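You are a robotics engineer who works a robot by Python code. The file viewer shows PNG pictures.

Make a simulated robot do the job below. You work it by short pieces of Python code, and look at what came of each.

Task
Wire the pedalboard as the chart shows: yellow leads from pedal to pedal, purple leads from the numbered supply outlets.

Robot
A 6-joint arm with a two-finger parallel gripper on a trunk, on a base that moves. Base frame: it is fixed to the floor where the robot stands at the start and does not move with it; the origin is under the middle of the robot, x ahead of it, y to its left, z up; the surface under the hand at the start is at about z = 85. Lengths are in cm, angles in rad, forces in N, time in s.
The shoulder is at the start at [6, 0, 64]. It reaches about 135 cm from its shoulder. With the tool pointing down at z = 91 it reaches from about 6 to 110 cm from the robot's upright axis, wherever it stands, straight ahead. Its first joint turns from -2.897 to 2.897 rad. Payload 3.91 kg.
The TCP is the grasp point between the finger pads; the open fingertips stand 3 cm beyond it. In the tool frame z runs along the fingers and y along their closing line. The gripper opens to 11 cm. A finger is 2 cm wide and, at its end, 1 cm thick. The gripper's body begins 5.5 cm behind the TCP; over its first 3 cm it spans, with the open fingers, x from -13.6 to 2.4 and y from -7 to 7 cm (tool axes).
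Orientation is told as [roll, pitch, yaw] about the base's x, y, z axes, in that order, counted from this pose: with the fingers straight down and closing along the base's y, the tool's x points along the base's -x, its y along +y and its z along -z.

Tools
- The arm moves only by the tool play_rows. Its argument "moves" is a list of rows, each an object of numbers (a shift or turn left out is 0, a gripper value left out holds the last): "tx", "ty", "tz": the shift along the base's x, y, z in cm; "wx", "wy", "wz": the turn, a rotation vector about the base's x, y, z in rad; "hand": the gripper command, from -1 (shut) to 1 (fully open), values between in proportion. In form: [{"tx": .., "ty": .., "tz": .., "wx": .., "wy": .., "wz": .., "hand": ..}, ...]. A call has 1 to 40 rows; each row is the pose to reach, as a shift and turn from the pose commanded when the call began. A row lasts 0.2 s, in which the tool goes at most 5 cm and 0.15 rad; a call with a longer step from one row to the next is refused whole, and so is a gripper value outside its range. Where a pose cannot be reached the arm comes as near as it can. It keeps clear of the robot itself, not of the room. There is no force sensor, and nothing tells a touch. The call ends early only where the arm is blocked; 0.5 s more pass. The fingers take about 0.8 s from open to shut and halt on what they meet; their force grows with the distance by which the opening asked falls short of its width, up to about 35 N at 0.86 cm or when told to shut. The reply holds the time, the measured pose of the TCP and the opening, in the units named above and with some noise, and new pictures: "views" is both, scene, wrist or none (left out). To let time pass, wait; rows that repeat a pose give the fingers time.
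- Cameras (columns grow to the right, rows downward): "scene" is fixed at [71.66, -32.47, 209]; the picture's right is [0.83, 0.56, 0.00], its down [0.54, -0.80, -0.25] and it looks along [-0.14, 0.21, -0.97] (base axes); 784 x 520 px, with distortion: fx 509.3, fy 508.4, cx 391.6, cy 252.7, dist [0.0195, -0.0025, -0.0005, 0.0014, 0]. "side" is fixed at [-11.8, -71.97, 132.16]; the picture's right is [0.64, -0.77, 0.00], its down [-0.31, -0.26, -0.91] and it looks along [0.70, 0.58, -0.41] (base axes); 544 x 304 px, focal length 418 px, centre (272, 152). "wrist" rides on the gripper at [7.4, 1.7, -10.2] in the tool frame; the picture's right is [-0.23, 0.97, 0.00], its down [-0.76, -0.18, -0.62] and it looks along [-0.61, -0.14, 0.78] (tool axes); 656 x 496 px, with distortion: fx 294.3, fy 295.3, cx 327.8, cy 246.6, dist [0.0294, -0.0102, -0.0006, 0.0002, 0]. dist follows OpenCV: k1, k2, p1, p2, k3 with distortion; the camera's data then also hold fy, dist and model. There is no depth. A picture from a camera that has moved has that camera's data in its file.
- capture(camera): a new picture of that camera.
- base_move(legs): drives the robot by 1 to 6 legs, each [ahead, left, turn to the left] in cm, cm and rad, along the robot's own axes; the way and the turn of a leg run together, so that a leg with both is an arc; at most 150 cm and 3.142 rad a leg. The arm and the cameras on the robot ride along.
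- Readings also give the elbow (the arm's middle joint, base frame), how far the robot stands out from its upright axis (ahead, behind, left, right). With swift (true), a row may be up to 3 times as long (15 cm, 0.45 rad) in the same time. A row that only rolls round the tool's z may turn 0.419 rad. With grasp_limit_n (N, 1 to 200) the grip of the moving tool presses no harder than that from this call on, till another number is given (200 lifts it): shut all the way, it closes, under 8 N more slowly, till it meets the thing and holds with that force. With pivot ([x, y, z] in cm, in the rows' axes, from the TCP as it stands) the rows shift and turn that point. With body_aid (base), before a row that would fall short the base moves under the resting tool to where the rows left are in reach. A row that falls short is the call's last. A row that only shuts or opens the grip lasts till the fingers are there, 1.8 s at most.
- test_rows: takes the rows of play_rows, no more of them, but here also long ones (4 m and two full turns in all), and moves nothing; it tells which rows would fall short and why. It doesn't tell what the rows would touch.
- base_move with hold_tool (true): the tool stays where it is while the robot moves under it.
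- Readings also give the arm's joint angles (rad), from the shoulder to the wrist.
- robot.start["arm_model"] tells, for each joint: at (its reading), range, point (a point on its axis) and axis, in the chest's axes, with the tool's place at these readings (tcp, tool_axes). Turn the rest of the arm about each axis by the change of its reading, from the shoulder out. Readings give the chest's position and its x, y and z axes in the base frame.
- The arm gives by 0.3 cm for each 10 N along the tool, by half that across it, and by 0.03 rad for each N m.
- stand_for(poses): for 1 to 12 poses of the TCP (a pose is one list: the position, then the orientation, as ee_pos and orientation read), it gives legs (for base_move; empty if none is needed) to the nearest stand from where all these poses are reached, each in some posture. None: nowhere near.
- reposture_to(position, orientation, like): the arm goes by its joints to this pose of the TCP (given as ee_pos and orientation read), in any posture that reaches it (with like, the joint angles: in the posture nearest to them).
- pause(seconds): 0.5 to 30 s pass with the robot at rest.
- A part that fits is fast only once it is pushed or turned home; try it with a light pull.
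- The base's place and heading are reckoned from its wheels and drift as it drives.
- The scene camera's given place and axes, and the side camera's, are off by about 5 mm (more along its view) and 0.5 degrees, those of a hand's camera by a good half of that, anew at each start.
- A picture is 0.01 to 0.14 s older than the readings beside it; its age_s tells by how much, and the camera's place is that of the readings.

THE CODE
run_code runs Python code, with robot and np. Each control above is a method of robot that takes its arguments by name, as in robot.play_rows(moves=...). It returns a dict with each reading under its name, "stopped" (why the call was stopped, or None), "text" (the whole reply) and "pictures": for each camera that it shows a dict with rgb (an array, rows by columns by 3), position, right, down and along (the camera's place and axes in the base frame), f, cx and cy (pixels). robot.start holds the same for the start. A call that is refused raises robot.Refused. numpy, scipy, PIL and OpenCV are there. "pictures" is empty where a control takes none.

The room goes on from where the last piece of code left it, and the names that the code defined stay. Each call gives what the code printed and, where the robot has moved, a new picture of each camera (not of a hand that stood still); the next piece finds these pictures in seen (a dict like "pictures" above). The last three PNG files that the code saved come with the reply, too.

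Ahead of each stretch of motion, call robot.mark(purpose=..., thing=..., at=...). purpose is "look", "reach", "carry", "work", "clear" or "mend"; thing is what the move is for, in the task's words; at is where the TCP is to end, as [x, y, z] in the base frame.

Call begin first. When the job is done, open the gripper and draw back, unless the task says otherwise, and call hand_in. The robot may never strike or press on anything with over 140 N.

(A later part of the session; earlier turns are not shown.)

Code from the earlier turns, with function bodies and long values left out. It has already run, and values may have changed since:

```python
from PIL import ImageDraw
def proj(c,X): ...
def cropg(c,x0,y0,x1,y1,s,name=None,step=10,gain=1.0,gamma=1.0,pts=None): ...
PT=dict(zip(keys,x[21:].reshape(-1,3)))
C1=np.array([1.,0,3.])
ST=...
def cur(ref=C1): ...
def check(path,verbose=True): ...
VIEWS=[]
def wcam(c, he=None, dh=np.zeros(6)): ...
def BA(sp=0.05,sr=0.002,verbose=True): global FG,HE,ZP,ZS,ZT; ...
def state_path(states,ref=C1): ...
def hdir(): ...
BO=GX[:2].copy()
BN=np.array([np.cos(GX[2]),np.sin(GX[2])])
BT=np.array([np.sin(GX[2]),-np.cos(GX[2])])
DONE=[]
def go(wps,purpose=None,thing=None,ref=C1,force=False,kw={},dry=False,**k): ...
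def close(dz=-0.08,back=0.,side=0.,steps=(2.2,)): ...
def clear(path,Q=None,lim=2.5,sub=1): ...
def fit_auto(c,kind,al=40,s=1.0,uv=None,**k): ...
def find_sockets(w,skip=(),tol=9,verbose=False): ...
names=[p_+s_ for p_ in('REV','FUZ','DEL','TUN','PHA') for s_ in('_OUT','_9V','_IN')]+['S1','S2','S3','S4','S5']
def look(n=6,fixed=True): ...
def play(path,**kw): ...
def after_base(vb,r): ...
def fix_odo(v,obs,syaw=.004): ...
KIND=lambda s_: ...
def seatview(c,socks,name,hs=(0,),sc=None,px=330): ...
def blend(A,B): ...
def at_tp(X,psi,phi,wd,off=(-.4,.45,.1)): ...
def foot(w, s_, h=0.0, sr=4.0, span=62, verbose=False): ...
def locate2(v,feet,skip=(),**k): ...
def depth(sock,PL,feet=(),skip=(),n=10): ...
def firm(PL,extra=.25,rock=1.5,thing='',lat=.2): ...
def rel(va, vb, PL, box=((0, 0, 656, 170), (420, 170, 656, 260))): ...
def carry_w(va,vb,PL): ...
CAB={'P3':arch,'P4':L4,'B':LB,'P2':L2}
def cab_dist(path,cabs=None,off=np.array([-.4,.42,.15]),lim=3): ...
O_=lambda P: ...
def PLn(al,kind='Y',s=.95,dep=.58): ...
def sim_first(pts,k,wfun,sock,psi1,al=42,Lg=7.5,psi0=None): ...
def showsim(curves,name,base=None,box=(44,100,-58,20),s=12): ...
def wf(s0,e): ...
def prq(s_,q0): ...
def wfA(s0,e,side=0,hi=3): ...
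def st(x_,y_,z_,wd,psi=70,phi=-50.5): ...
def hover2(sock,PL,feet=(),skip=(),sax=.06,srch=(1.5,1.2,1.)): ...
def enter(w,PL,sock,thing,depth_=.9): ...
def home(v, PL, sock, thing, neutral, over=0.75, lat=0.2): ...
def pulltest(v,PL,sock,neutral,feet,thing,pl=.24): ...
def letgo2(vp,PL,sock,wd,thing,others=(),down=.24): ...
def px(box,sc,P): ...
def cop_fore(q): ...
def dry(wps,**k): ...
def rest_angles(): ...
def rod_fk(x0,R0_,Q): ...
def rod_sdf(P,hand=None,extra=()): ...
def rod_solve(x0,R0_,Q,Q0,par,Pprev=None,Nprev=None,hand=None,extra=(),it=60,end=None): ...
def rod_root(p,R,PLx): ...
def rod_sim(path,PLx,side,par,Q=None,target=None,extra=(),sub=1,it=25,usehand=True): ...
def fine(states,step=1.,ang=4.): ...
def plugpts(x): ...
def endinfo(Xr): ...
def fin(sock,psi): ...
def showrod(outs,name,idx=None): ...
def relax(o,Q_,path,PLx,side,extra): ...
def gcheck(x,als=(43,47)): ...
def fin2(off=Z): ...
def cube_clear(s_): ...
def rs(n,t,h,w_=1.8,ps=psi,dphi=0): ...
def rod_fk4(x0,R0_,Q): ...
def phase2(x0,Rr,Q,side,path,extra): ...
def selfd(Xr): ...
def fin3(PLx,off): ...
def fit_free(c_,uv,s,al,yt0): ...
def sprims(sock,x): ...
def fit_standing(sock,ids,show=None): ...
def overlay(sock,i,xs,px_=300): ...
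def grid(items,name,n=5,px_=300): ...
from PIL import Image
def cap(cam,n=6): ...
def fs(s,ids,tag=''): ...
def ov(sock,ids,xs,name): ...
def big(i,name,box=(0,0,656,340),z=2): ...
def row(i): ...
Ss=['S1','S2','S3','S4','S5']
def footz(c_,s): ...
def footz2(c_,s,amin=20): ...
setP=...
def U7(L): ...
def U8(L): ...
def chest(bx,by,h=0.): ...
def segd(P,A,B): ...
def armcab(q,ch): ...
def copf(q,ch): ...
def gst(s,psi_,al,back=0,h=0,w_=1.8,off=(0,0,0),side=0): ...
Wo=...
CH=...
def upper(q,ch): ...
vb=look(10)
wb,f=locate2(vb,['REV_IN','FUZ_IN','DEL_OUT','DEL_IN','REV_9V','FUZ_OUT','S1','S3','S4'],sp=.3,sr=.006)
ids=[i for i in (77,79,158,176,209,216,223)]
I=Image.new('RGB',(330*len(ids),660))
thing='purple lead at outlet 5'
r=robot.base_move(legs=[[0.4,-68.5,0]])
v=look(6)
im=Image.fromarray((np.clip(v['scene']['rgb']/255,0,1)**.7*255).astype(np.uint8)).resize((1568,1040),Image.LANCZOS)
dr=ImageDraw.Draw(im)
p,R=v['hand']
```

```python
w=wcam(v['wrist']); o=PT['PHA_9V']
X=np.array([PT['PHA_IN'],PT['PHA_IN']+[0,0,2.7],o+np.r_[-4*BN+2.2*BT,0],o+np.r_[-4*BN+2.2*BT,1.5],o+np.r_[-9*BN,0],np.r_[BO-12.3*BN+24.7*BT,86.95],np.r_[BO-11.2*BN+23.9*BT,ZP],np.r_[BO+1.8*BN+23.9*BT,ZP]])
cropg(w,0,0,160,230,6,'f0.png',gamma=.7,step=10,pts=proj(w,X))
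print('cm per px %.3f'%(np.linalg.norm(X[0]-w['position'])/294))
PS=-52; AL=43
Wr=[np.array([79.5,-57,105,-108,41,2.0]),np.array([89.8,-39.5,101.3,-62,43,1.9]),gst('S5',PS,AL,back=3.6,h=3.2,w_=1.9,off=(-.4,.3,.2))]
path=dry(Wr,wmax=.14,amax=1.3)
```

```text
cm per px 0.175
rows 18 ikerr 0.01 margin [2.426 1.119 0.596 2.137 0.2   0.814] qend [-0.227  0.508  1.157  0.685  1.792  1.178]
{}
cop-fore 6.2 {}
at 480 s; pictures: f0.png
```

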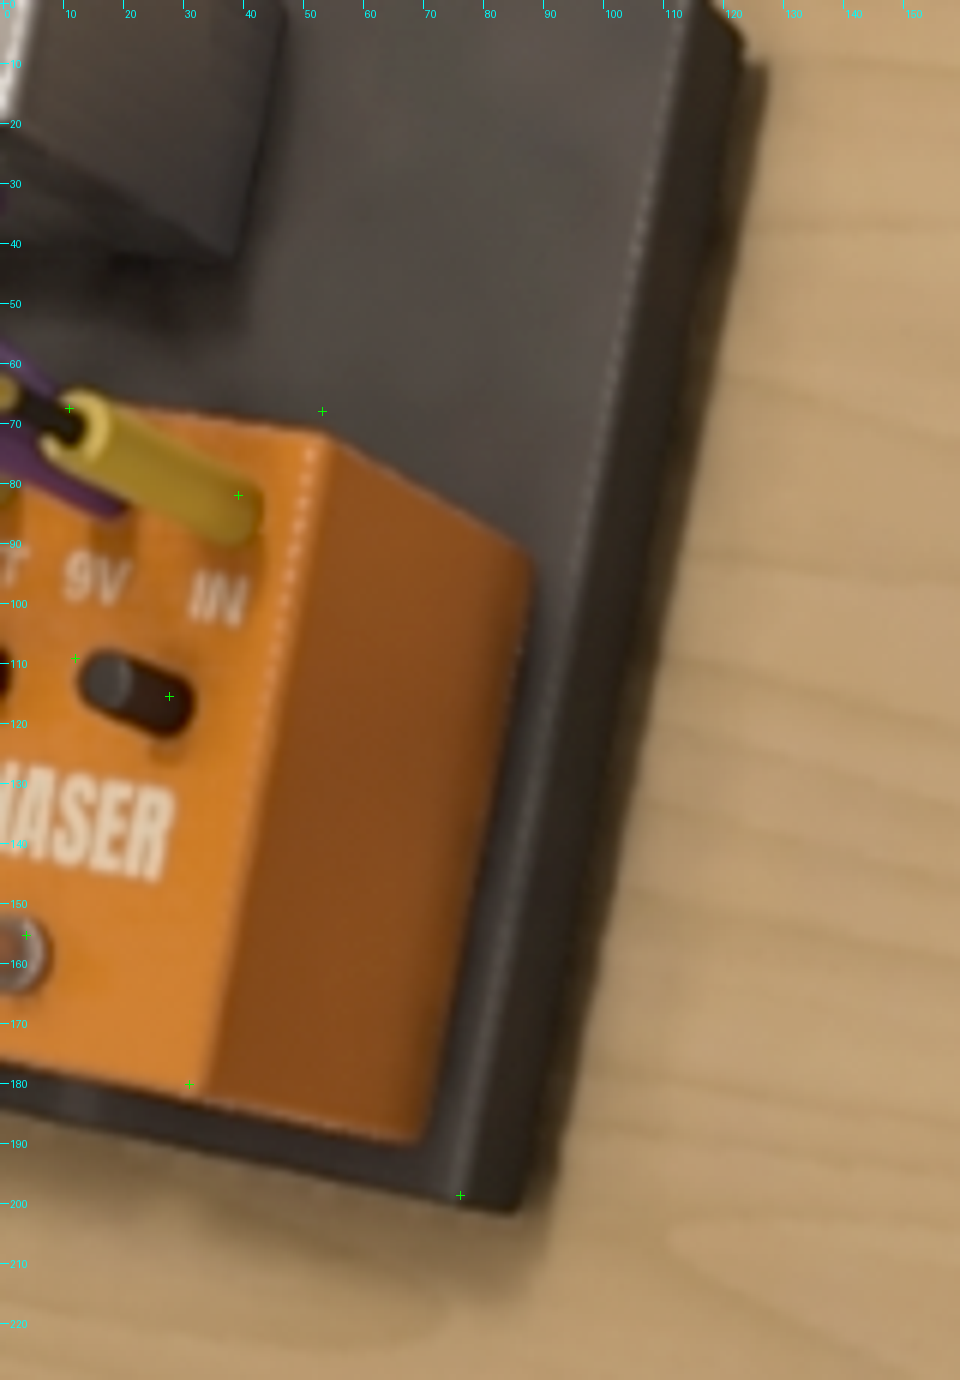

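```python
out=go(Wr,'mend',thing,wmax=.14,amax=1.3)
v=look(12); w=wcam(v['wrist'])
ks=[k for k in names if (PT[k]-w['position'])@w['along']>0]
cropg(w,0,0,656,340,2,'f0.png',gamma=.7,step=50,pts=proj(w,np.array([PT[k] for k in ks])))
print({k:proj(w,PT[k]).round(1).tolist() for k in ks})
```

```text
rows 18 ikerr 0.01 margin [2.426 1.119 0.596 2.137 0.2   0.814] qend [-0.227  0.508  1.157  0.685  1.792  1.178]
{}
t 485.0 ee-cmd [-0.268  0.492  0.139] dR [-0.002  0.002  0.001] grip 1.96 q [-0.236  0.492  1.171  0.682  1.787  1.182]
view 225 camTCP-cmd [-0.355  0.405  0.236] dR [-0.004  0.002  0.003]
{'REV_OUT': [452.1, -311.6], 'REV_9V': [433.3, -290.6], 'REV_IN': [412.7, -263.8], 'FUZ_OUT': [382.8, -220.3], 'FUZ_9V': [360.5, -185.6], 'FUZ_IN': [338.1, -149.4], 'DEL_OUT': [307.4, -98.6], 'DEL_9V': [285.4, -61.5], 'DEL_IN': [263.7, -24.7], 'TUN_OUT': [234.4, 25.2], 'TUN_9V': [213.4, 60.9], 'TUN_IN': [192.5, 96.1], 'PHA_OUT': [164.1, 143.6], 'PHA_9V': [143.6, 177.7], 'PHA_IN': [123.1, 211.4], 'S1': [490.0, -102.8], 'S2': [448.2, -35.6], 'S3': [406.8, 31.2], 'S4': [366.6, 96.3], 'S5': [327.5, 159.4]}
at 485 s; pictures: scene, wrist, side, f0.png
```

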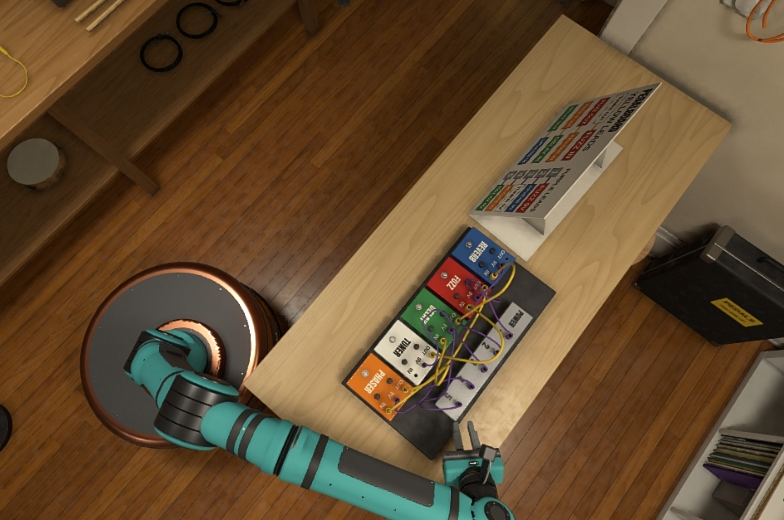

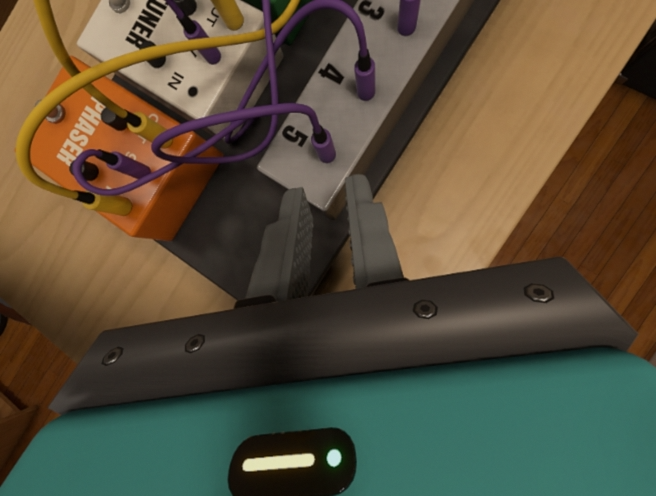

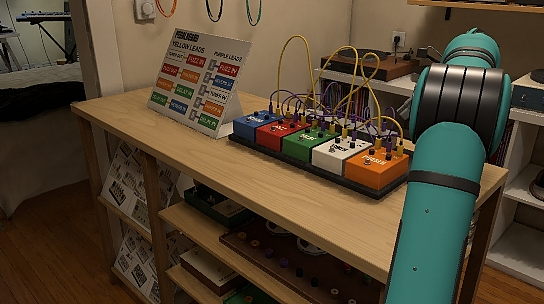

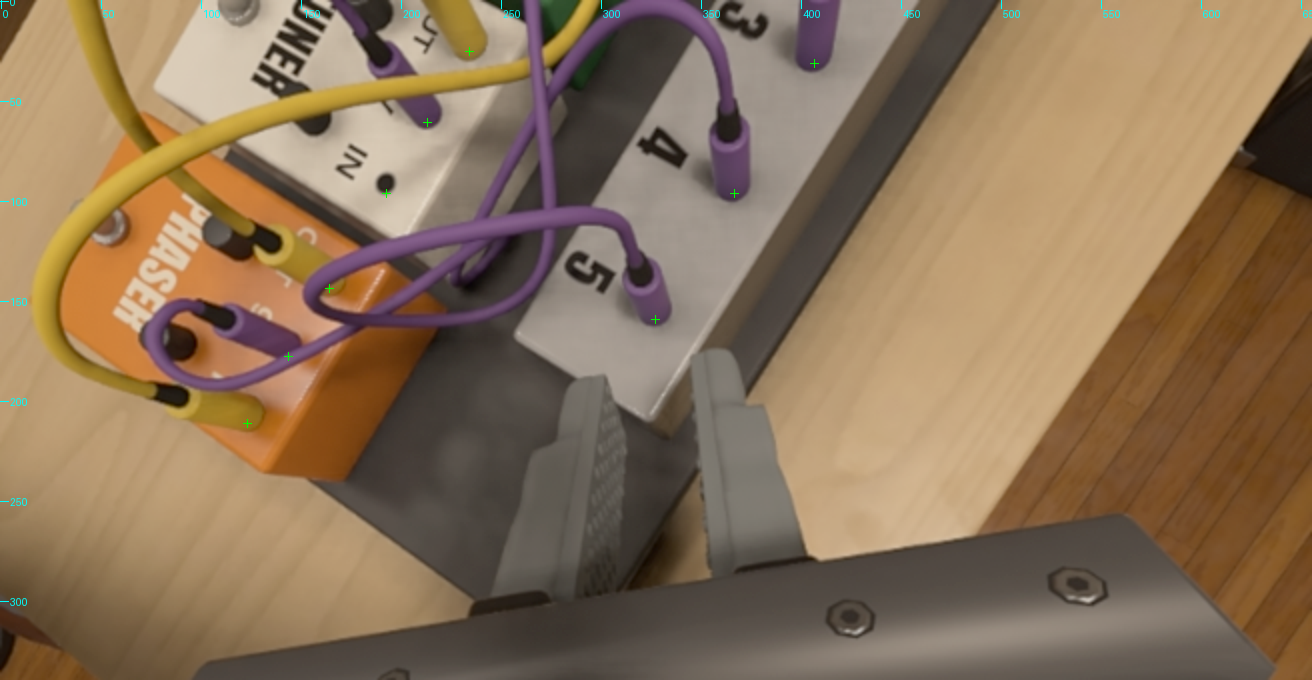

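```python
obs={'TUN_IN':find_sockets(w,skip=DONE)['TUN_IN']}
for s in ('S3','S4','PHA_IN','TUN_OUT','TUN_9V','S5'):
    u=foot(w,s,sr=7,verbose=True)
    if u is not None and s!='S5': obs[s]=u
print({k:np.round(np.array(u)-proj(w,PT[k]),2) for k,u in obs.items()})
fix_odo(v,obs)
v=look(12)
feet=['S3','S4','PHA_IN','TUN_OUT','TUN_9V']
w,f=locate2(v,feet,skip=['S5'],sp=.3,sr=.006)
p,R=w['hand']; neutral=(p+R@C1)-(ST['p']+ST['R']@C1); print('hand-cmd',neutral,cur())
for s in Ss: print(s,footz2(w,s,amin=10))
seatview(w,['S3','S4','S5','PHA_IN','PHA_9V','PHA_OUT','TUN_9V'],'f1.png')
```

```text
S3 offset [-0.65 -3.87] n 45 inl 45
S4 offset [-0.68 -4.08] n 45 inl 45
PHA_IN offset [ 1.3  -4.69] n 43 inl 40
TUN_OUT offset [ 0.44 -3.89] n 45 inl 45
TUN_9V offset [ 0.05 -4.33] n 45 inl 45
S5 offset [-0.4  -4.82] n 45 inl 45
{'TUN_IN': array([-0.25, -4.92]), 'S3': array([-0.65, -3.87]), 'S4': array([-0.68, -4.08]), 'PHA_IN': array([ 1.3 , -4.69]), 'TUN_OUT': array([ 0.44, -3.89]), 'TUN_9V': array([ 0.05, -4.33])}
odo fix [ 0.222 -0.278  0.002  0.092] [ 0.6  0.6 -0.1 -0.1  0.1 -0.3 -0.7 -0.3 -0.2 -0.   0.3  0.2]
view 226 camTCP-cmd [-0.355  0.405  0.236] dR [-0.004  0.002  0.003]
S3 offset [-0.1   1.14] n 45 inl 45
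S4 offset [-0.09  1.02] n 45 inl 45
PHA_IN offset [ 0.43 -0.64] n 37 inl 26
TUN_OUT offset [0.67 0.96] n 45 inl 45
TUN_9V offset [0.32 0.57] n 45 inl 45
dh [0.051 0.048 0.056 0.    0.002 0.004] {'TUN_IN': [0.5, 0.2], 'S3': [-0.0, 0.1], 'S4': [-0.2, -0.1], 'PHA_IN': [-0.1, 0.2], 'TUN_OUT': [-0.1, -0.3], 'TUN_9V': [0.2, -0.1]}
hand-cmd [-0.327  0.434  0.291] [ 89.217 -31.256  96.439 -51.891  43.      1.9  ]
S1 None
S2 None
S3 [ 0.005 -0.001]
S4 [-0.02  -0.011]
S5 [-0.021 -0.045]
at 485 s; pictures: f1.png
```

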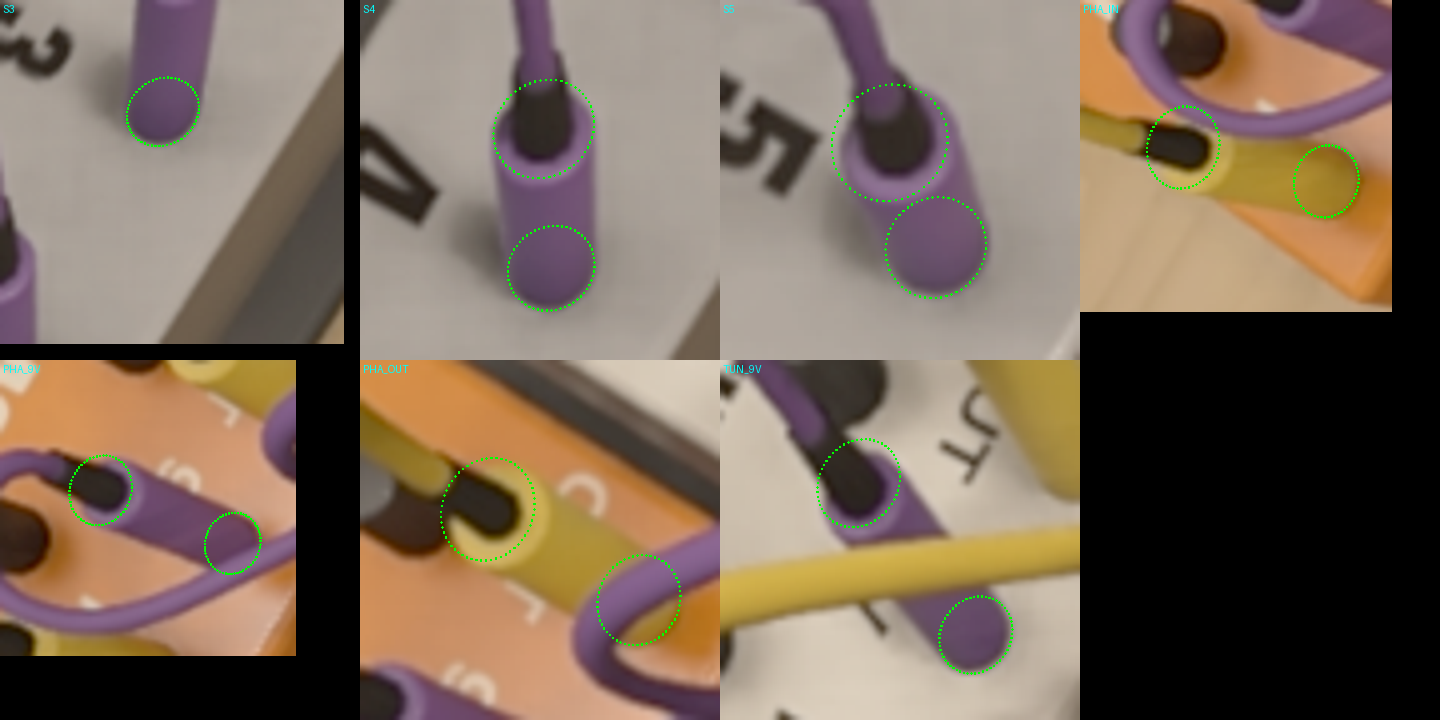

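```python
sock='S5'; offs=neutral+[-.04,-.02,-.02]
def glide(sock,offs,steps=((2.2,2.0),(.8,.75),(0,.06))):
    S=[gst(sock,PS,AL,back=b,h=h,w_=1.9,off=offs) for b,h in steps]; return S
S=glide(sock,offs); path=state_path(S); Q,m,bad=check(path); print(clear([(p_+neutral,R_,s_) for p_,R_,s_ in path],Q,lim=2.5),cab_dist(path,off=neutral,lim=1.5))
robot.mark(purpose='mend',thing=thing,at=[float(t) for t in path[-1][0]]); out=play(path)
v=look(12); w,f=locate2(v,feet+['PHA_9V'],skip=['S5'],sp=.3,sr=.006)
p,R=w['hand']; print('hand-cmd',(p+R@C1)-(ST['p']+ST['R']@C1),'plug in tool',R.T@(PT[sock]+[0,0,1.5]-p))
Pq=fit_auto(v['wrist'],'P',al=AL,s=.9,uv=proj(w,PT[sock]+[0,0,2.7]),sax=.1); print('rear',p+R@Pq['E']-PT[sock],'axis',R@Pq['a'])
cropg(v['wrist'],200,90,450,290,5,'f0.png',gamma=.7,step=50)
```

```text
rows 3 ikerr 0.00 margin [2.595 1.567 1.17  2.174 0.252 1.83 ] qend [-0.268  0.479  1.263  0.688  1.707  1.162]
{'finger-supply': (0.5, 2), 'finger-plugs': (0.3, 2)} {'P2-fing': (1.2, 2)}
t 486.1 ee-cmd [-0.409  0.225  0.08 ] dR [-0.002  0.002  0.003] grip 1.96 q [-0.274  0.463  1.274  0.686  1.705  1.164]
view 227 camTCP-cmd [-0.42   0.087  0.216] dR [-0.003  0.002  0.005]
S3 offset [-1.73  1.45] n 45 inl 44
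S4 offset [-1.4   0.86] n 45 inl 41
PHA_IN offset [ 2.41 -0.54] n 44 inl 42
TUN_OUT offset [0.43 1.25] n 45 inl 45
TUN_9V offset [0.14 0.77] n 45 inl 45
PHA_9V offset [ 1.02 -0.39] n 28 inl 24
dh [ 0.055  0.133  0.185 -0.002 -0.001  0.001] {'TUN_IN': [0.5, 0.5], 'S3': [-0.0, 0.0], 'S4': [0.0, -0.1], 'PHA_IN': [-1.1, -0.2], 'TUN_OUT': [-0.4, -0.2], 'TUN_9V': [0.1, 0.0], 'PHA_9V': [0.0, 0.1]}
hand-cmd [-0.38   0.202  0.393] plug in tool [0.385 0.14  3.087]
E [1.242 0.193 2.181] axial 0.14 tilt 0.3 ytilt -0.6 tip [-1.16   0.157  4.726] {'front': (21, 0.19), 'rear': (56, 0.2), 'base': (29, 0.09)}
start [324.572 184.949] corner ahead of rear face 0.76, axis above corner 0.39
rear [0.037 0.045 2.746] axis [-0.005 -0.016 -1.   ]
at 486 s; pictures: scene, wrist, side, f0.png
```

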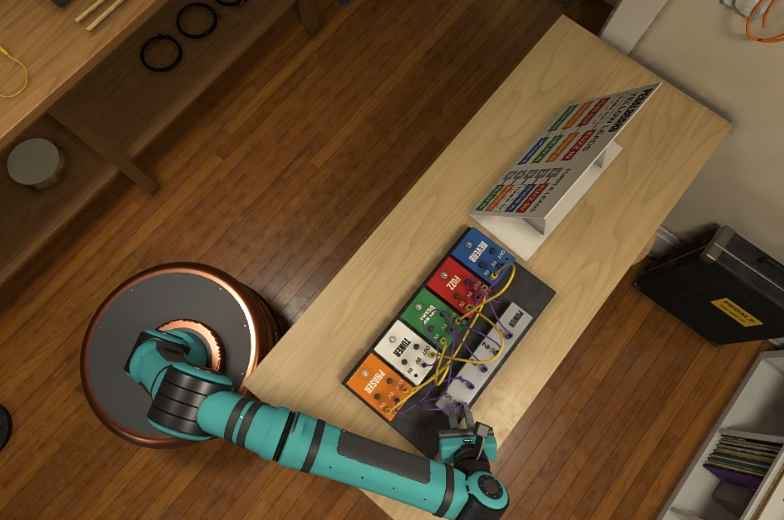

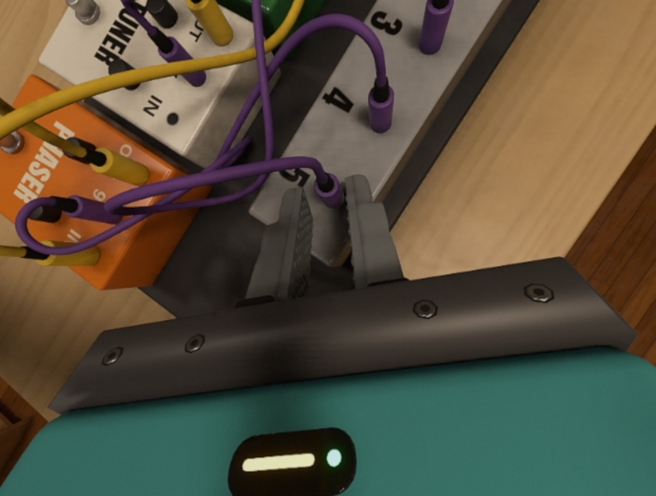

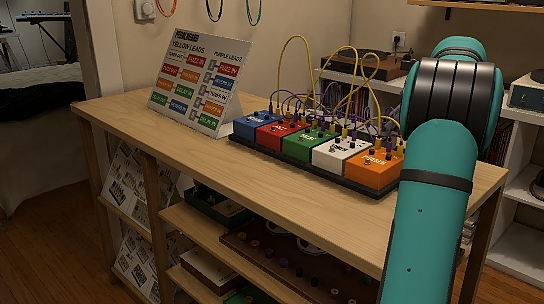

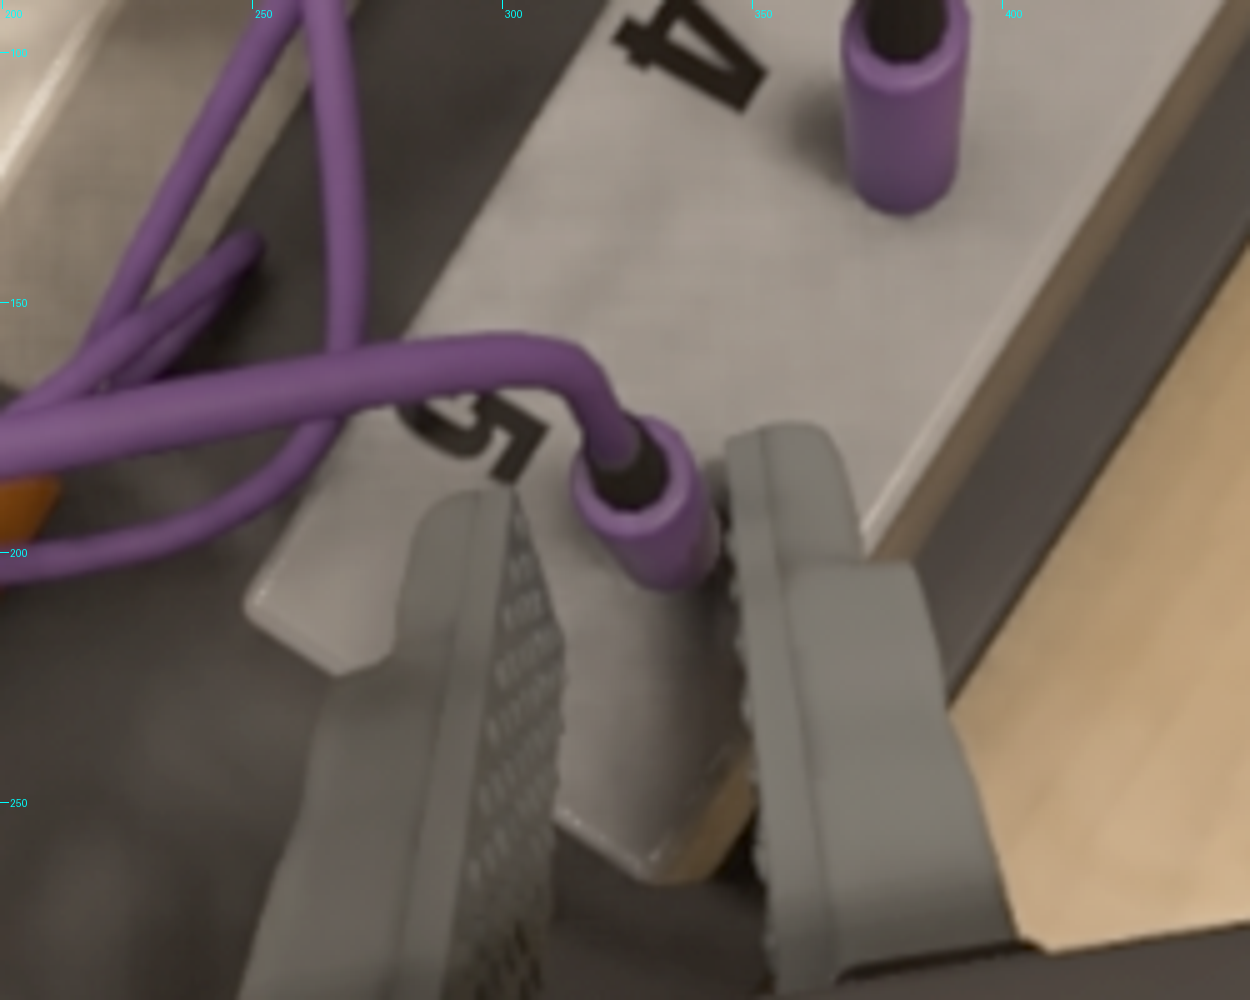

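```python
print(hdir(), ST['R'][:,1])
out=close(dz=-.1,back=-.17,side=-.17,steps=(1.9,))
v=look(12); PL=fit_auto(v['wrist'],'P',al=AL,s=.88)
feet=['S3','S4','TUN_OUT','TUN_9V','PHA_OUT']
v0=depth(sock,PL,feet)
```

```text
[ 0.616 -0.788  0.   ] [ 0.788  0.616 -0.   ]
t 487.1 ee-cmd [-0.309  0.404  0.15 ] dR [ 0.005 -0.002 -0.005] grip 1.04 q [-0.271  0.461  1.281  0.693  1.698  1.161]
view 228 camTCP-cmd [-0.249  0.323  0.286] dR [ 0.005  0.001 -0.002]
E [1.327 0.    2.093] axial -0.01 tilt 0.2 ytilt 2.1 tip [-1.066  0.127  4.643] {'front': (15, 0.26), 'rear': (50, 0.19), 'base': (29, 0.08)}
start [321. 185.] corner ahead of rear face 0.89, axis above corner 0.38
view 229 camTCP-cmd [-0.249  0.323  0.286] dR [ 0.005  0.001 -0.002]
n 6 face [ 0.04 -0.03  0.06] refit rear 2.76 axis [0.031 0.026] low 0.50 hand-cmd [-0.27  0.43  0.38]
at 487 s; pictures: scene, wrist, side
```

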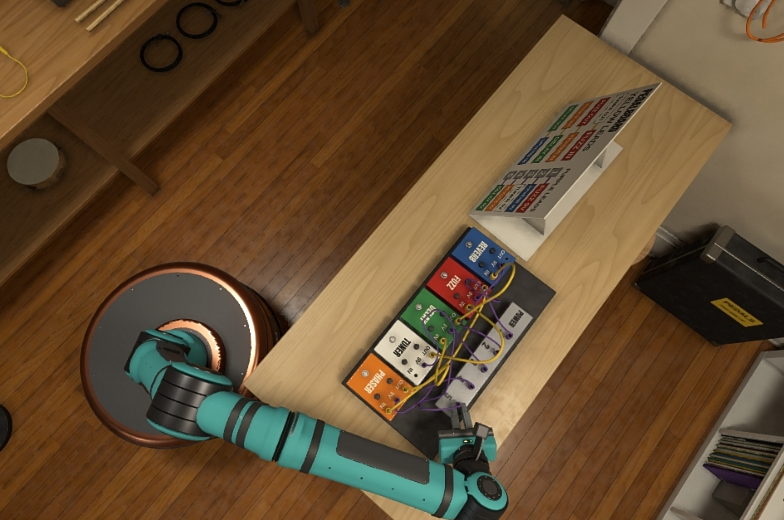

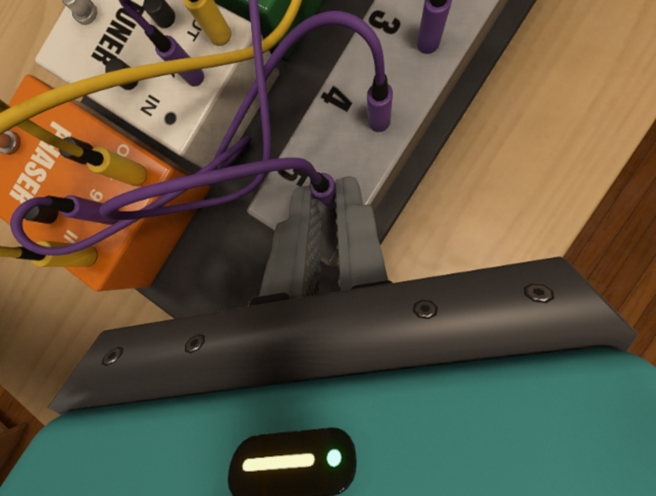

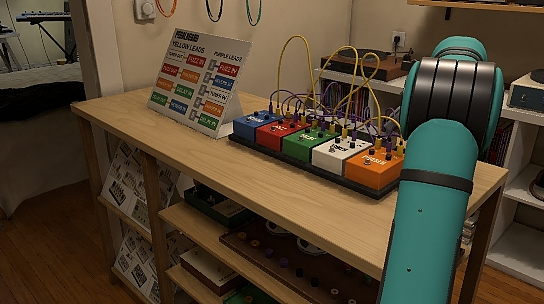

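```python
Fr=PL['E']+PL['a']*2.7; c=cur(Fr); hb=hdir(); rt=ST['R'][:,1].copy(); S=[]
for k,dz in ((.0,.08),(.55,.5),(1.,.85)):
    s=c.copy(); s[2]-=dz; s[:3]+=rt*.3-hb*(.08+.13*k); S.append(s)
path=state_path(S,Fr)
robot.mark(purpose='work',thing=thing+', press home',at=[float(t) for t in path[-1][0]]); out=play(path)
v2=depth(sock,PL,feet); d=rel(v0,v2,PL); print(v2['P']['E'],PL['E'],v2['P']['a'],PL['a'])
```

```text
t 488.0 ee-cmd [-0.327  0.094  0.92 ] dR [ 0.011  0.006 -0.003] grip 1.02 q [-0.271  0.468  1.278  0.7    1.702  1.161]
view 230 camTCP-cmd [-0.246  0.02   0.998] dR [ 0.009  0.006 -0.002]
n 6 face [ 0.09  0.02 -0.01] refit rear 2.73 axis [0.021 0.015] low 0.43 hand-cmd [-0.33  0.14  1.16]
moved [ 0.061  0.063 -0.092] turned [0.004 0.007 0.001] pts 65 med err 0.04
[1.359 0.019 2.065] [1.327 0.    2.093] [-0.691  0.027  0.723] [-0.684  0.036  0.729]
at 488 s; pictures: scene, wrist, side
```

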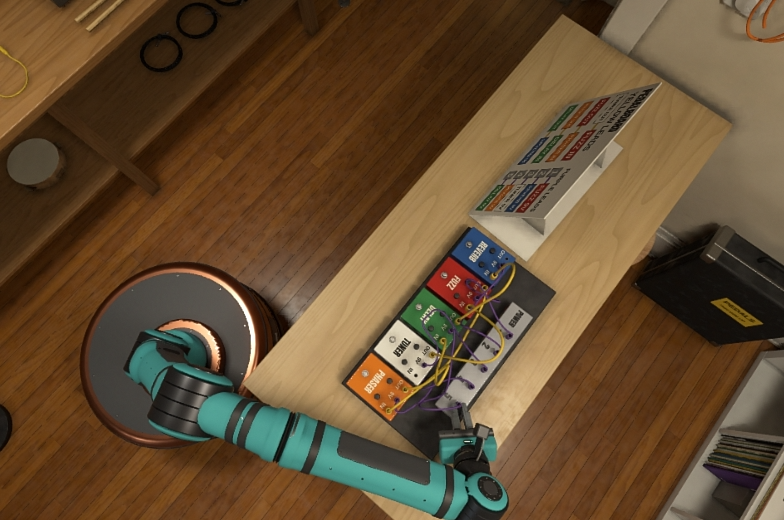

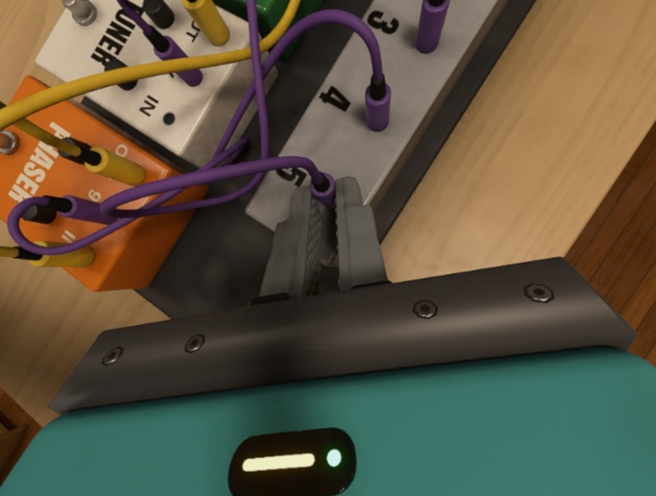

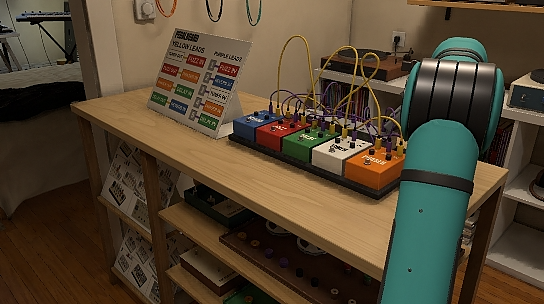

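```python
neutral=np.array([-.36,.24,.36])
v3,rise=pulltest(v2,PL,sock,neutral,feet,thing,pl=.2); print(v3['P']['E'],v3['P']['a'])
```

```text
t 488.6 ee-cmd [-0.298  0.316 -0.093] dR [-0.005  0.008  0.001] grip 1.02 q [-0.274  0.469  1.271  0.688  1.71   1.169]
view 231 camTCP-cmd [-0.375  0.204 -0.047] dR [-0.006  0.01   0.003]
n 6 face [ 0.1   0.04 -0.03] refit rear 2.71 axis [ 0.018 -0.004] low 0.42 hand-cmd [-0.44  0.3   0.14]
moved [ 0.013  0.01  -0.003] turned [-0.013  0.003  0.004] pts 62 med err 0.06
pull 0.22 rise -0.003
[1.358 0.014 2.074] [-0.694  0.024  0.72 ]
at 489 s; pictures: scene, wrist, side
```

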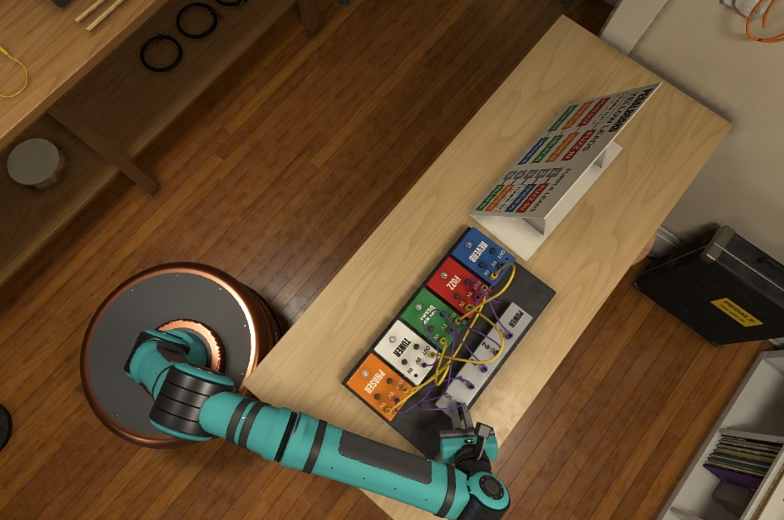

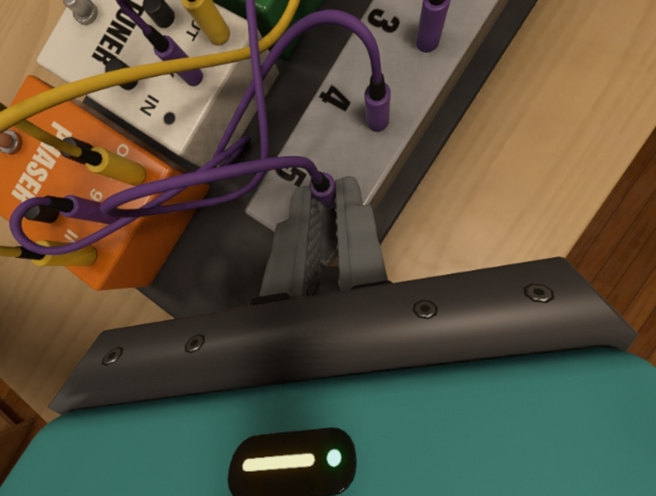

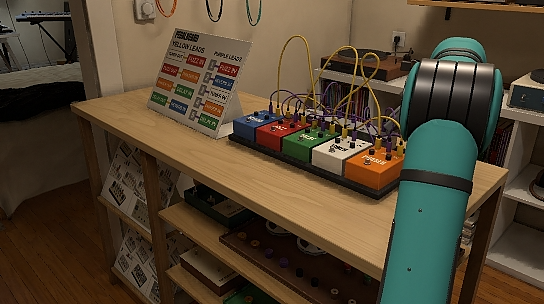

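```python
v4,w4=letgo2(v3,PL,sock,1.9,thing,others=['S4','S3'],down=.22)
p,R=w4['hand']; print('hand-cmd',(p+R@C1)-(ST['p']+ST['R']@C1),'plug in tool',R.T@(PT[sock]+[0,0,1.5]-p))
Pq=fit_auto(v4['wrist'],'P',al=AL,s=.9,uv=proj(w4,PT[sock]+[0,0,2.7]),sax=.1); print('rear',p+R@Pq['E']-PT[sock],'axis',R@Pq['a'])
CAB['P1']=np.array([(87.1,-23.5,95.3),(86.8,-23.1,97.6),(85.2,-22.7,98.8),(82.8,-23.4,97.2),(81.2,-25.8,93.5)])
offs=np.array([-.38,.27,.34]); c=cur(); zt=ST['R'][:,2]
W2=[np.r_[c[:3]-zt*2.5,c[3:]],gst('S5',PS,AL,back=4.2,h=3.3,w_=1.9,off=offs)+[.3,1.2,0,0,0,0],gst('S4',PS,AL,back=5,h=3.6,w_=1.9,off=offs),gst('S3',PS,AL,back=5,h=3.6,w_=1.9,off=offs),gst('S2',PS,AL,back=4.6,h=3.4,w_=1.9,off=offs)+[0,-.5,0,0,0,0],gst('S2',PS,AL,back=2.4,h=2.1,w_=1.9,off=offs)]
path=dry(W2,vmax=3.2,amax=1.3); Q,m,bad=check(path,False)
for (p,R,s),q in zip(path,Q): print(np.round(s,1),armcab(q,CH),cab_dist([(p,R,s)],lim=2.0,off=offs))
```

```text
t 489.6 ee-cmd [-0.288  0.266  0.257] dR [-0.002  0.     0.001] grip 1.91 q [-0.272  0.464  1.276  0.686  1.703  1.162]
view 232 camTCP-cmd [-0.36   0.118  0.256] dR [-0.004  0.003  0.002]
moved [ 0.016 -0.065 -0.007] turned [ 0.002 -0.009 -0.001] pts 62 med err 0.05
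hand-cmd [-0.416  0.242  0.356] plug in tool [0.588 0.015 2.996]
E [1.382 0.049 2.16 ] axial 0.03 tilt 0.4 ytilt -0.3 tip [-1.022  0.031  4.704] {'front': (21, 0.03), 'rear': (52, 0.31), 'base': (29, 0.1)}
start [320.801 182.425] corner ahead of rear face 0.87, axis above corner 0.30
rear [0.024 0.033 2.653] axis [-0.002 -0.013 -1.   ]
rows 9 ikerr 0.00 margin [2.471 1.437 0.933 2.136 0.215 1.665] qend [-0.391  0.61   1.012  0.726  1.717  1.334]
{'finger-supply': (0.7, 0), 'finger-plugs': (0.6, 0), 'upper-table': (2.3, 6)}
cop-fore 6.2 {'P3-fing': (1.8, 8), 'P2-fing': (1.5, 0), 'P5-fing': (0.8, 8), 'P1-fing': (1.8, 4)}
[ 87.2 -28.9  93.8 -52.   43.    1.9] {'A': np.float64(17.9), 'C': np.float64(13.0), 'D': np.float64(28.5)} {'P2-fing': (1.5, 0)}
[ 88.2 -29.7  95.1 -52.   43.    1.9] {'A': np.float64(19.0), 'C': np.float64(14.0), 'D': np.float64(30.0)} {'P2-fing': (1.8, 0)}
[ 89.9 -29.4  96.6 -52.   43.    1.9] {'A': np.float64(19.7), 'C': np.float64(14.3), 'D': np.float64(31.0)} {}
[ 90.3 -26.5  96.7 -52.   43.    1.9] {'A': np.float64(17.6), 'C': np.float64(12.1), 'D': np.float64(28.9)} {'P2-fing': (1.9, 0)}
[ 90.5 -23.6  96.7 -52.   43.    1.9] {'A': np.float64(15.6), 'C': np.float64(9.9), 'D': np.float64(26.8)} {}
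[ 90.7 -20.7  96.7 -52.   43.    1.9] {'A': np.float64(13.7), 'C': np.float64(7.7), 'D': np.float64(24.8)} {'P1-fing': (1.9, 0)}
[ 90.7 -17.8  96.5 -52.   43.    1.9] {'A': np.float64(11.4), 'C': np.float64(5.5), 'D': np.float64(22.9)} {'P5-fing': (1.5, 0)}
[ 89.9 -16.3  95.7 -52.   43.    1.9] {'A': np.float64(9.8), 'C': np.float64(4.1), 'D': np.float64(21.3)} {'P5-fing': (0.9, 0)}
[ 89.4 -15.7  95.2 -52.   43.    1.9] {'A': np.float64(9.1), 'C': np.float64(3.5), 'D': np.float64(20.4)} {'P3-fing': (1.9, 0), 'P5-fing': (0.8, 0)}
at 490 s; pictures: scene, wrist, side, a.png
```

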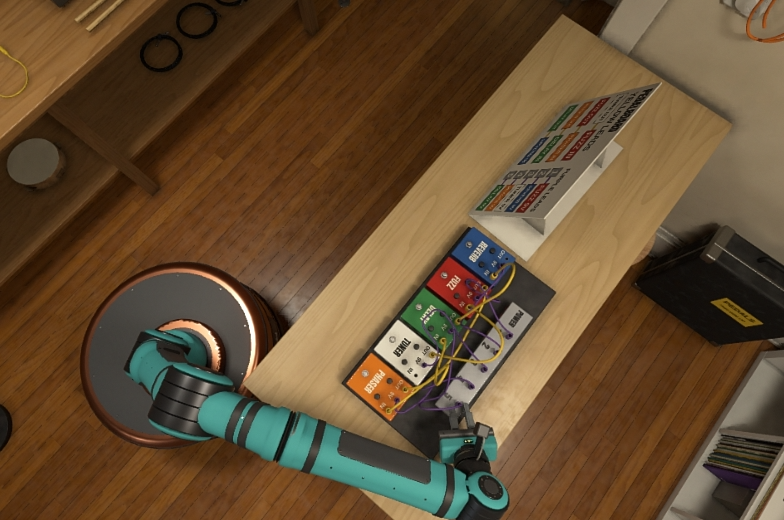

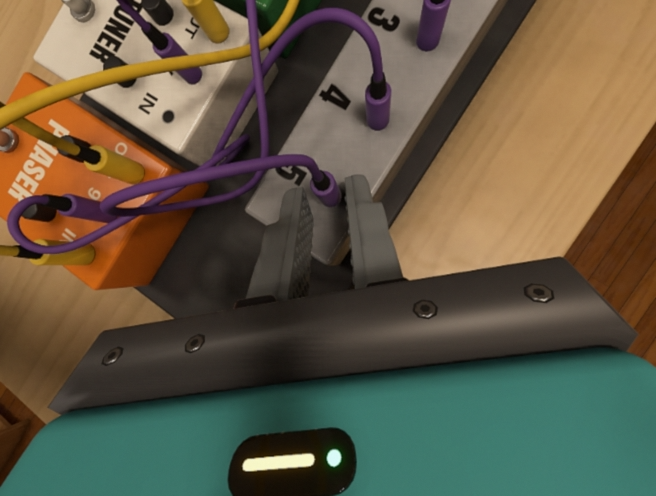

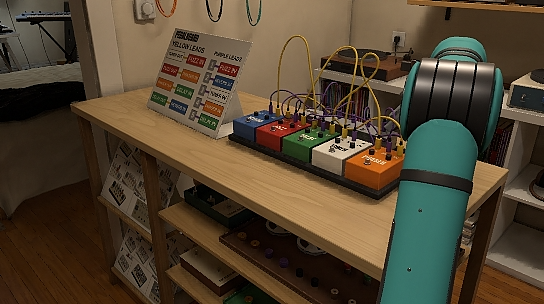

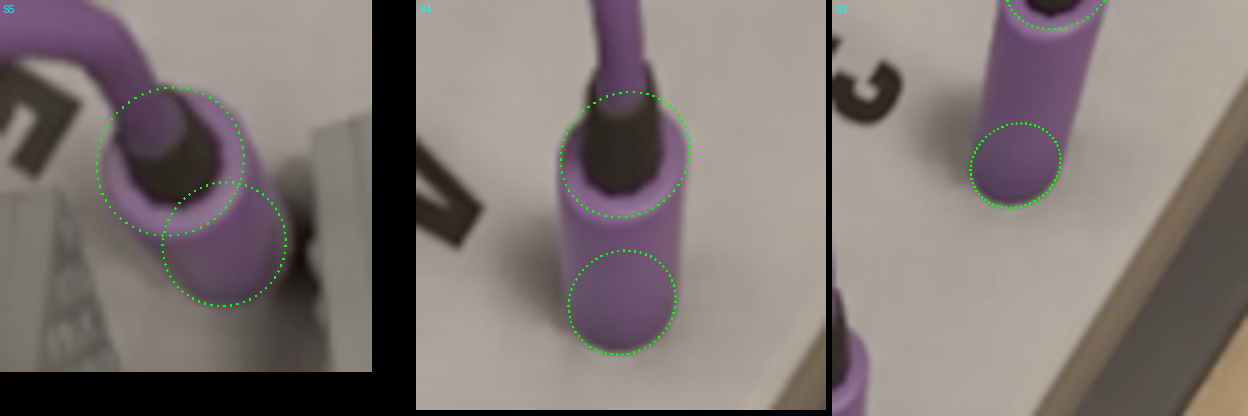

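```python
thing='purple lead at outlet 2'; sock='S2'
out=go(W2,'mend',thing,vmax=3.2,amax=1.3)
v=look(12); feet=['S1','S3','DEL_OUT','DEL_IN','TUN_OUT','TUN_9V','FUZ_IN','DEL_9V']
w,f=locate2(v,feet,skip=[sock],sp=.3,sr=.006)
p,R=w['hand']; neutral=(p+R@C1)-(ST['p']+ST['R']@C1); print('hand-cmd',neutral)
for s in Ss: print(s,footz2(w,s,amin=10))
cropg(w,0,0,656,340,2,'f0.png',gamma=.7,step=50)
```

```text
rows 9 ikerr 0.00 margin [2.471 1.437 0.933 2.136 0.215 1.665] qend [-0.391  0.61   1.012  0.726  1.717  1.334]
{'finger-supply': (0.7, 0), 'finger-plugs': (0.6, 0), 'upper-table': (2.3, 6)}
t 492.0 ee-cmd [-0.303  0.187 -0.091] dR [-0.003  0.001  0.002] grip 1.91 q [-0.396  0.593  1.03   0.724  1.712  1.333]
view 233 camTCP-cmd [-0.199  0.093  0.097] dR [-0.002  0.002  0.002]
no sockets
S1 offset [2.33 3.22] n 45 inl 42
S3 offset [ 1.94 -0.75] n 16 inl 13
DEL_OUT offset [2.56 2.06] n 45 inl 39
DEL_IN offset [2.89 2.32] n 41 inl 27
TUN_OUT offset [3.4  2.23] n 45 inl 45
TUN_9V offset [2.94 1.83] n 45 inl 45
FUZ_IN offset [2.49 2.01] n 25 inl 21
DEL_9V offset [0.02 0.69] n 24 inl 20
dh [-0.213  0.104  0.147 -0.006 -0.005  0.002] {'S1': [0.2, -0.1], 'DEL_OUT': [-0.0, 0.2], 'DEL_IN': [-0.1, -0.1], 'TUN_OUT': [-0.4, -0.2], 'TUN_9V': [0.3, 0.0], 'FUZ_IN': [-0.0, 0.1], 'DEL_9V': [2.6, 1.5]}
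hand-cmd [-0.416  0.178  0.221]
S1 [-0.005  0.011]
S2 None
S3 None
S4 None
S5 None
at 492 s; pictures: scene, wrist, side, f0.png
```

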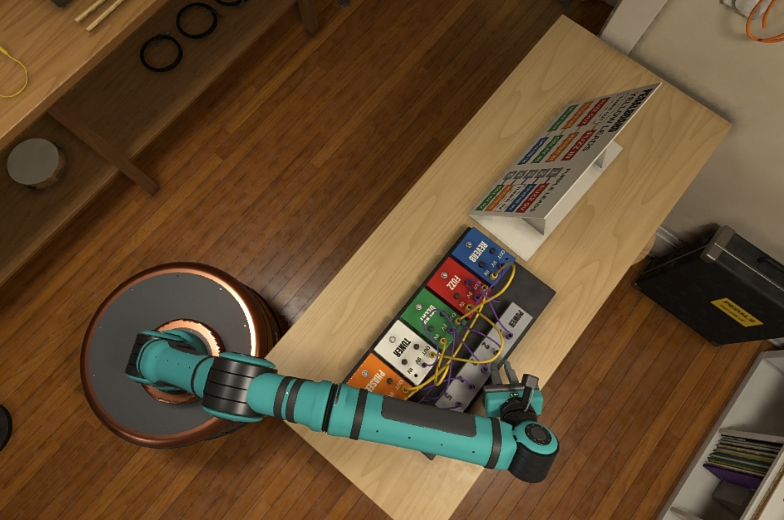

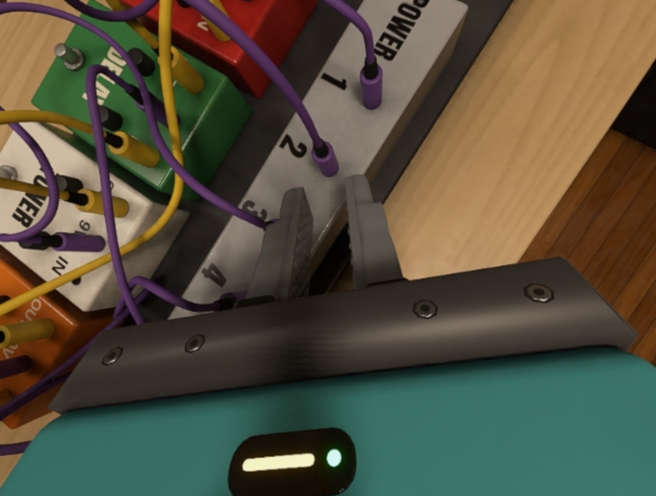

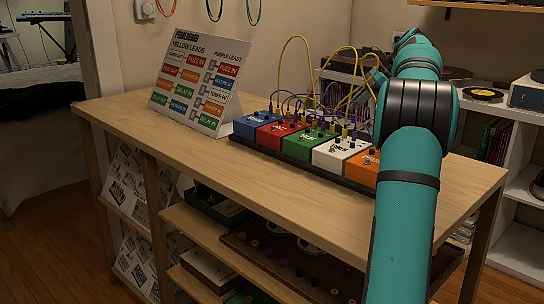

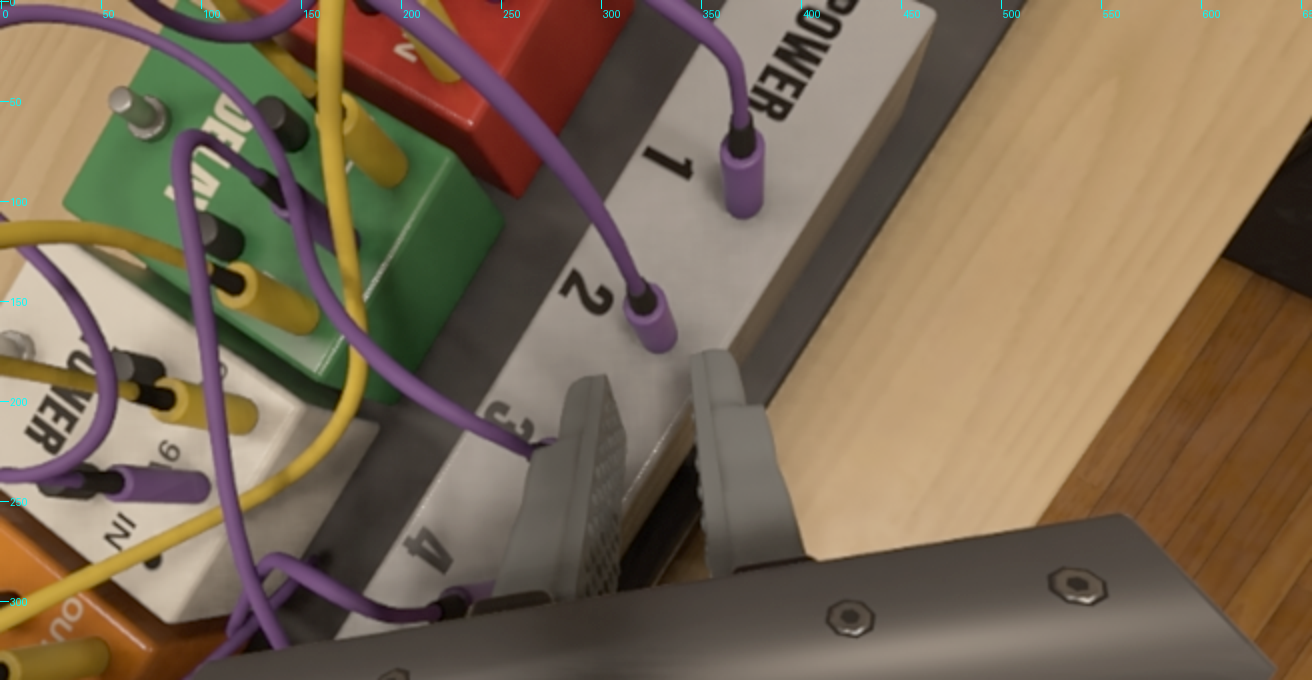

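```python
offs=np.array([-.41,.18,.28]); feet=['S1','DEL_OUT','DEL_IN','TUN_OUT','TUN_9V','FUZ_IN']
S=glide(sock,offs,steps=((1.4,1.25),(.45,.42),(0,.08))); path=state_path(S); Q,m,bad=check(path); print(clear([(p_+offs,R_,s_) for p_,R_,s_ in path],Q,lim=2.5),cab_dist(path,off=offs,lim=1.5),armcab(Q[-1],CH))
robot.mark(purpose='mend',thing=thing,at=[float(t) for t in path[-1][0]]); out=play(path)
v=look(12); w,f=locate2(v,feet,skip=[sock],sp=.3,sr=.006)
p,R=w['hand']; neutral=(p+R@C1)-(ST['p']+ST['R']@C1); print('hand-cmd',neutral,'plug in tool',R.T@(PT[sock]+[0,0,1.5]-p))
Pq=fit_auto(v['wrist'],'P',al=AL,s=.95,uv=proj(w,PT[sock]+[0,0,2.8]),sax=.1); print('rear',p+R@Pq['E']-PT[sock],'axis',R@Pq['a'])
cropg(v['wrist'],200,90,450,290,5,'f0.png',gamma=.7,step=50)
```

```text
rows 3 ikerr 0.00 margin [2.445 1.454 1.    2.136 0.311 1.671] qend [-0.417  0.598  1.069  0.727  1.667  1.324]
{'finger-supply': (0.5, 2), 'finger-plugs': (-0.1, 1)} {'P3-fing': (0.3, 2), 'P5-fing': (0.8, 0), 'P1-body': (0.5, 2)} {'A': np.float64(6.8), 'C': np.float64(1.4), 'D': np.float64(17.9)}
t 493.0 ee-cmd [-0.447  0.194 -0.001] dR [-0.002  0.     0.001] grip 1.91 q [-0.424  0.579  1.087  0.726  1.66   1.325]
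view 234 camTCP-cmd [-0.362  0.211  0.166] dR [-0.003  0.002  0.003]
no sockets
S1 offset [1.94 1.88] n 45 inl 44
DEL_OUT offset [2.62 0.79] n 45 inl 34
DEL_IN offset [-0.33  0.91] n 25 inl 17
TUN_OUT offset [3.72 0.88] n 45 inl 43
TUN_9V offset [4.46 0.38] n 14 inl 10
FUZ_IN offset [2.13 1.44] n 43 inl 35
dh [-0.126  0.018  0.162 -0.006 -0.004  0.001] {'S1': [-0.0, -0.1], 'DEL_OUT': [-0.1, 0.6], 'TUN_OUT': [-0.1, -0.0], 'FUZ_IN': [0.1, -0.1]}
hand-cmd [-0.491  0.209  0.304] plug in tool [0.268 0.045 2.877]
E [1.204 0.045 1.885] axial -0.01 tilt -0.0 ytilt 0.0 tip [-1.182  0.047  4.445] {'front': (20, 0.09), 'rear': (52, 0.25), 'base': (29, 0.11)}
start [322.771 189.404] corner ahead of rear face 0.96, axis above corner 0.61
rear [-0.008  0.019  2.864] axis [ 0.003 -0.009 -1.   ]
at 493 s; pictures: scene, wrist, side, f0.png
```

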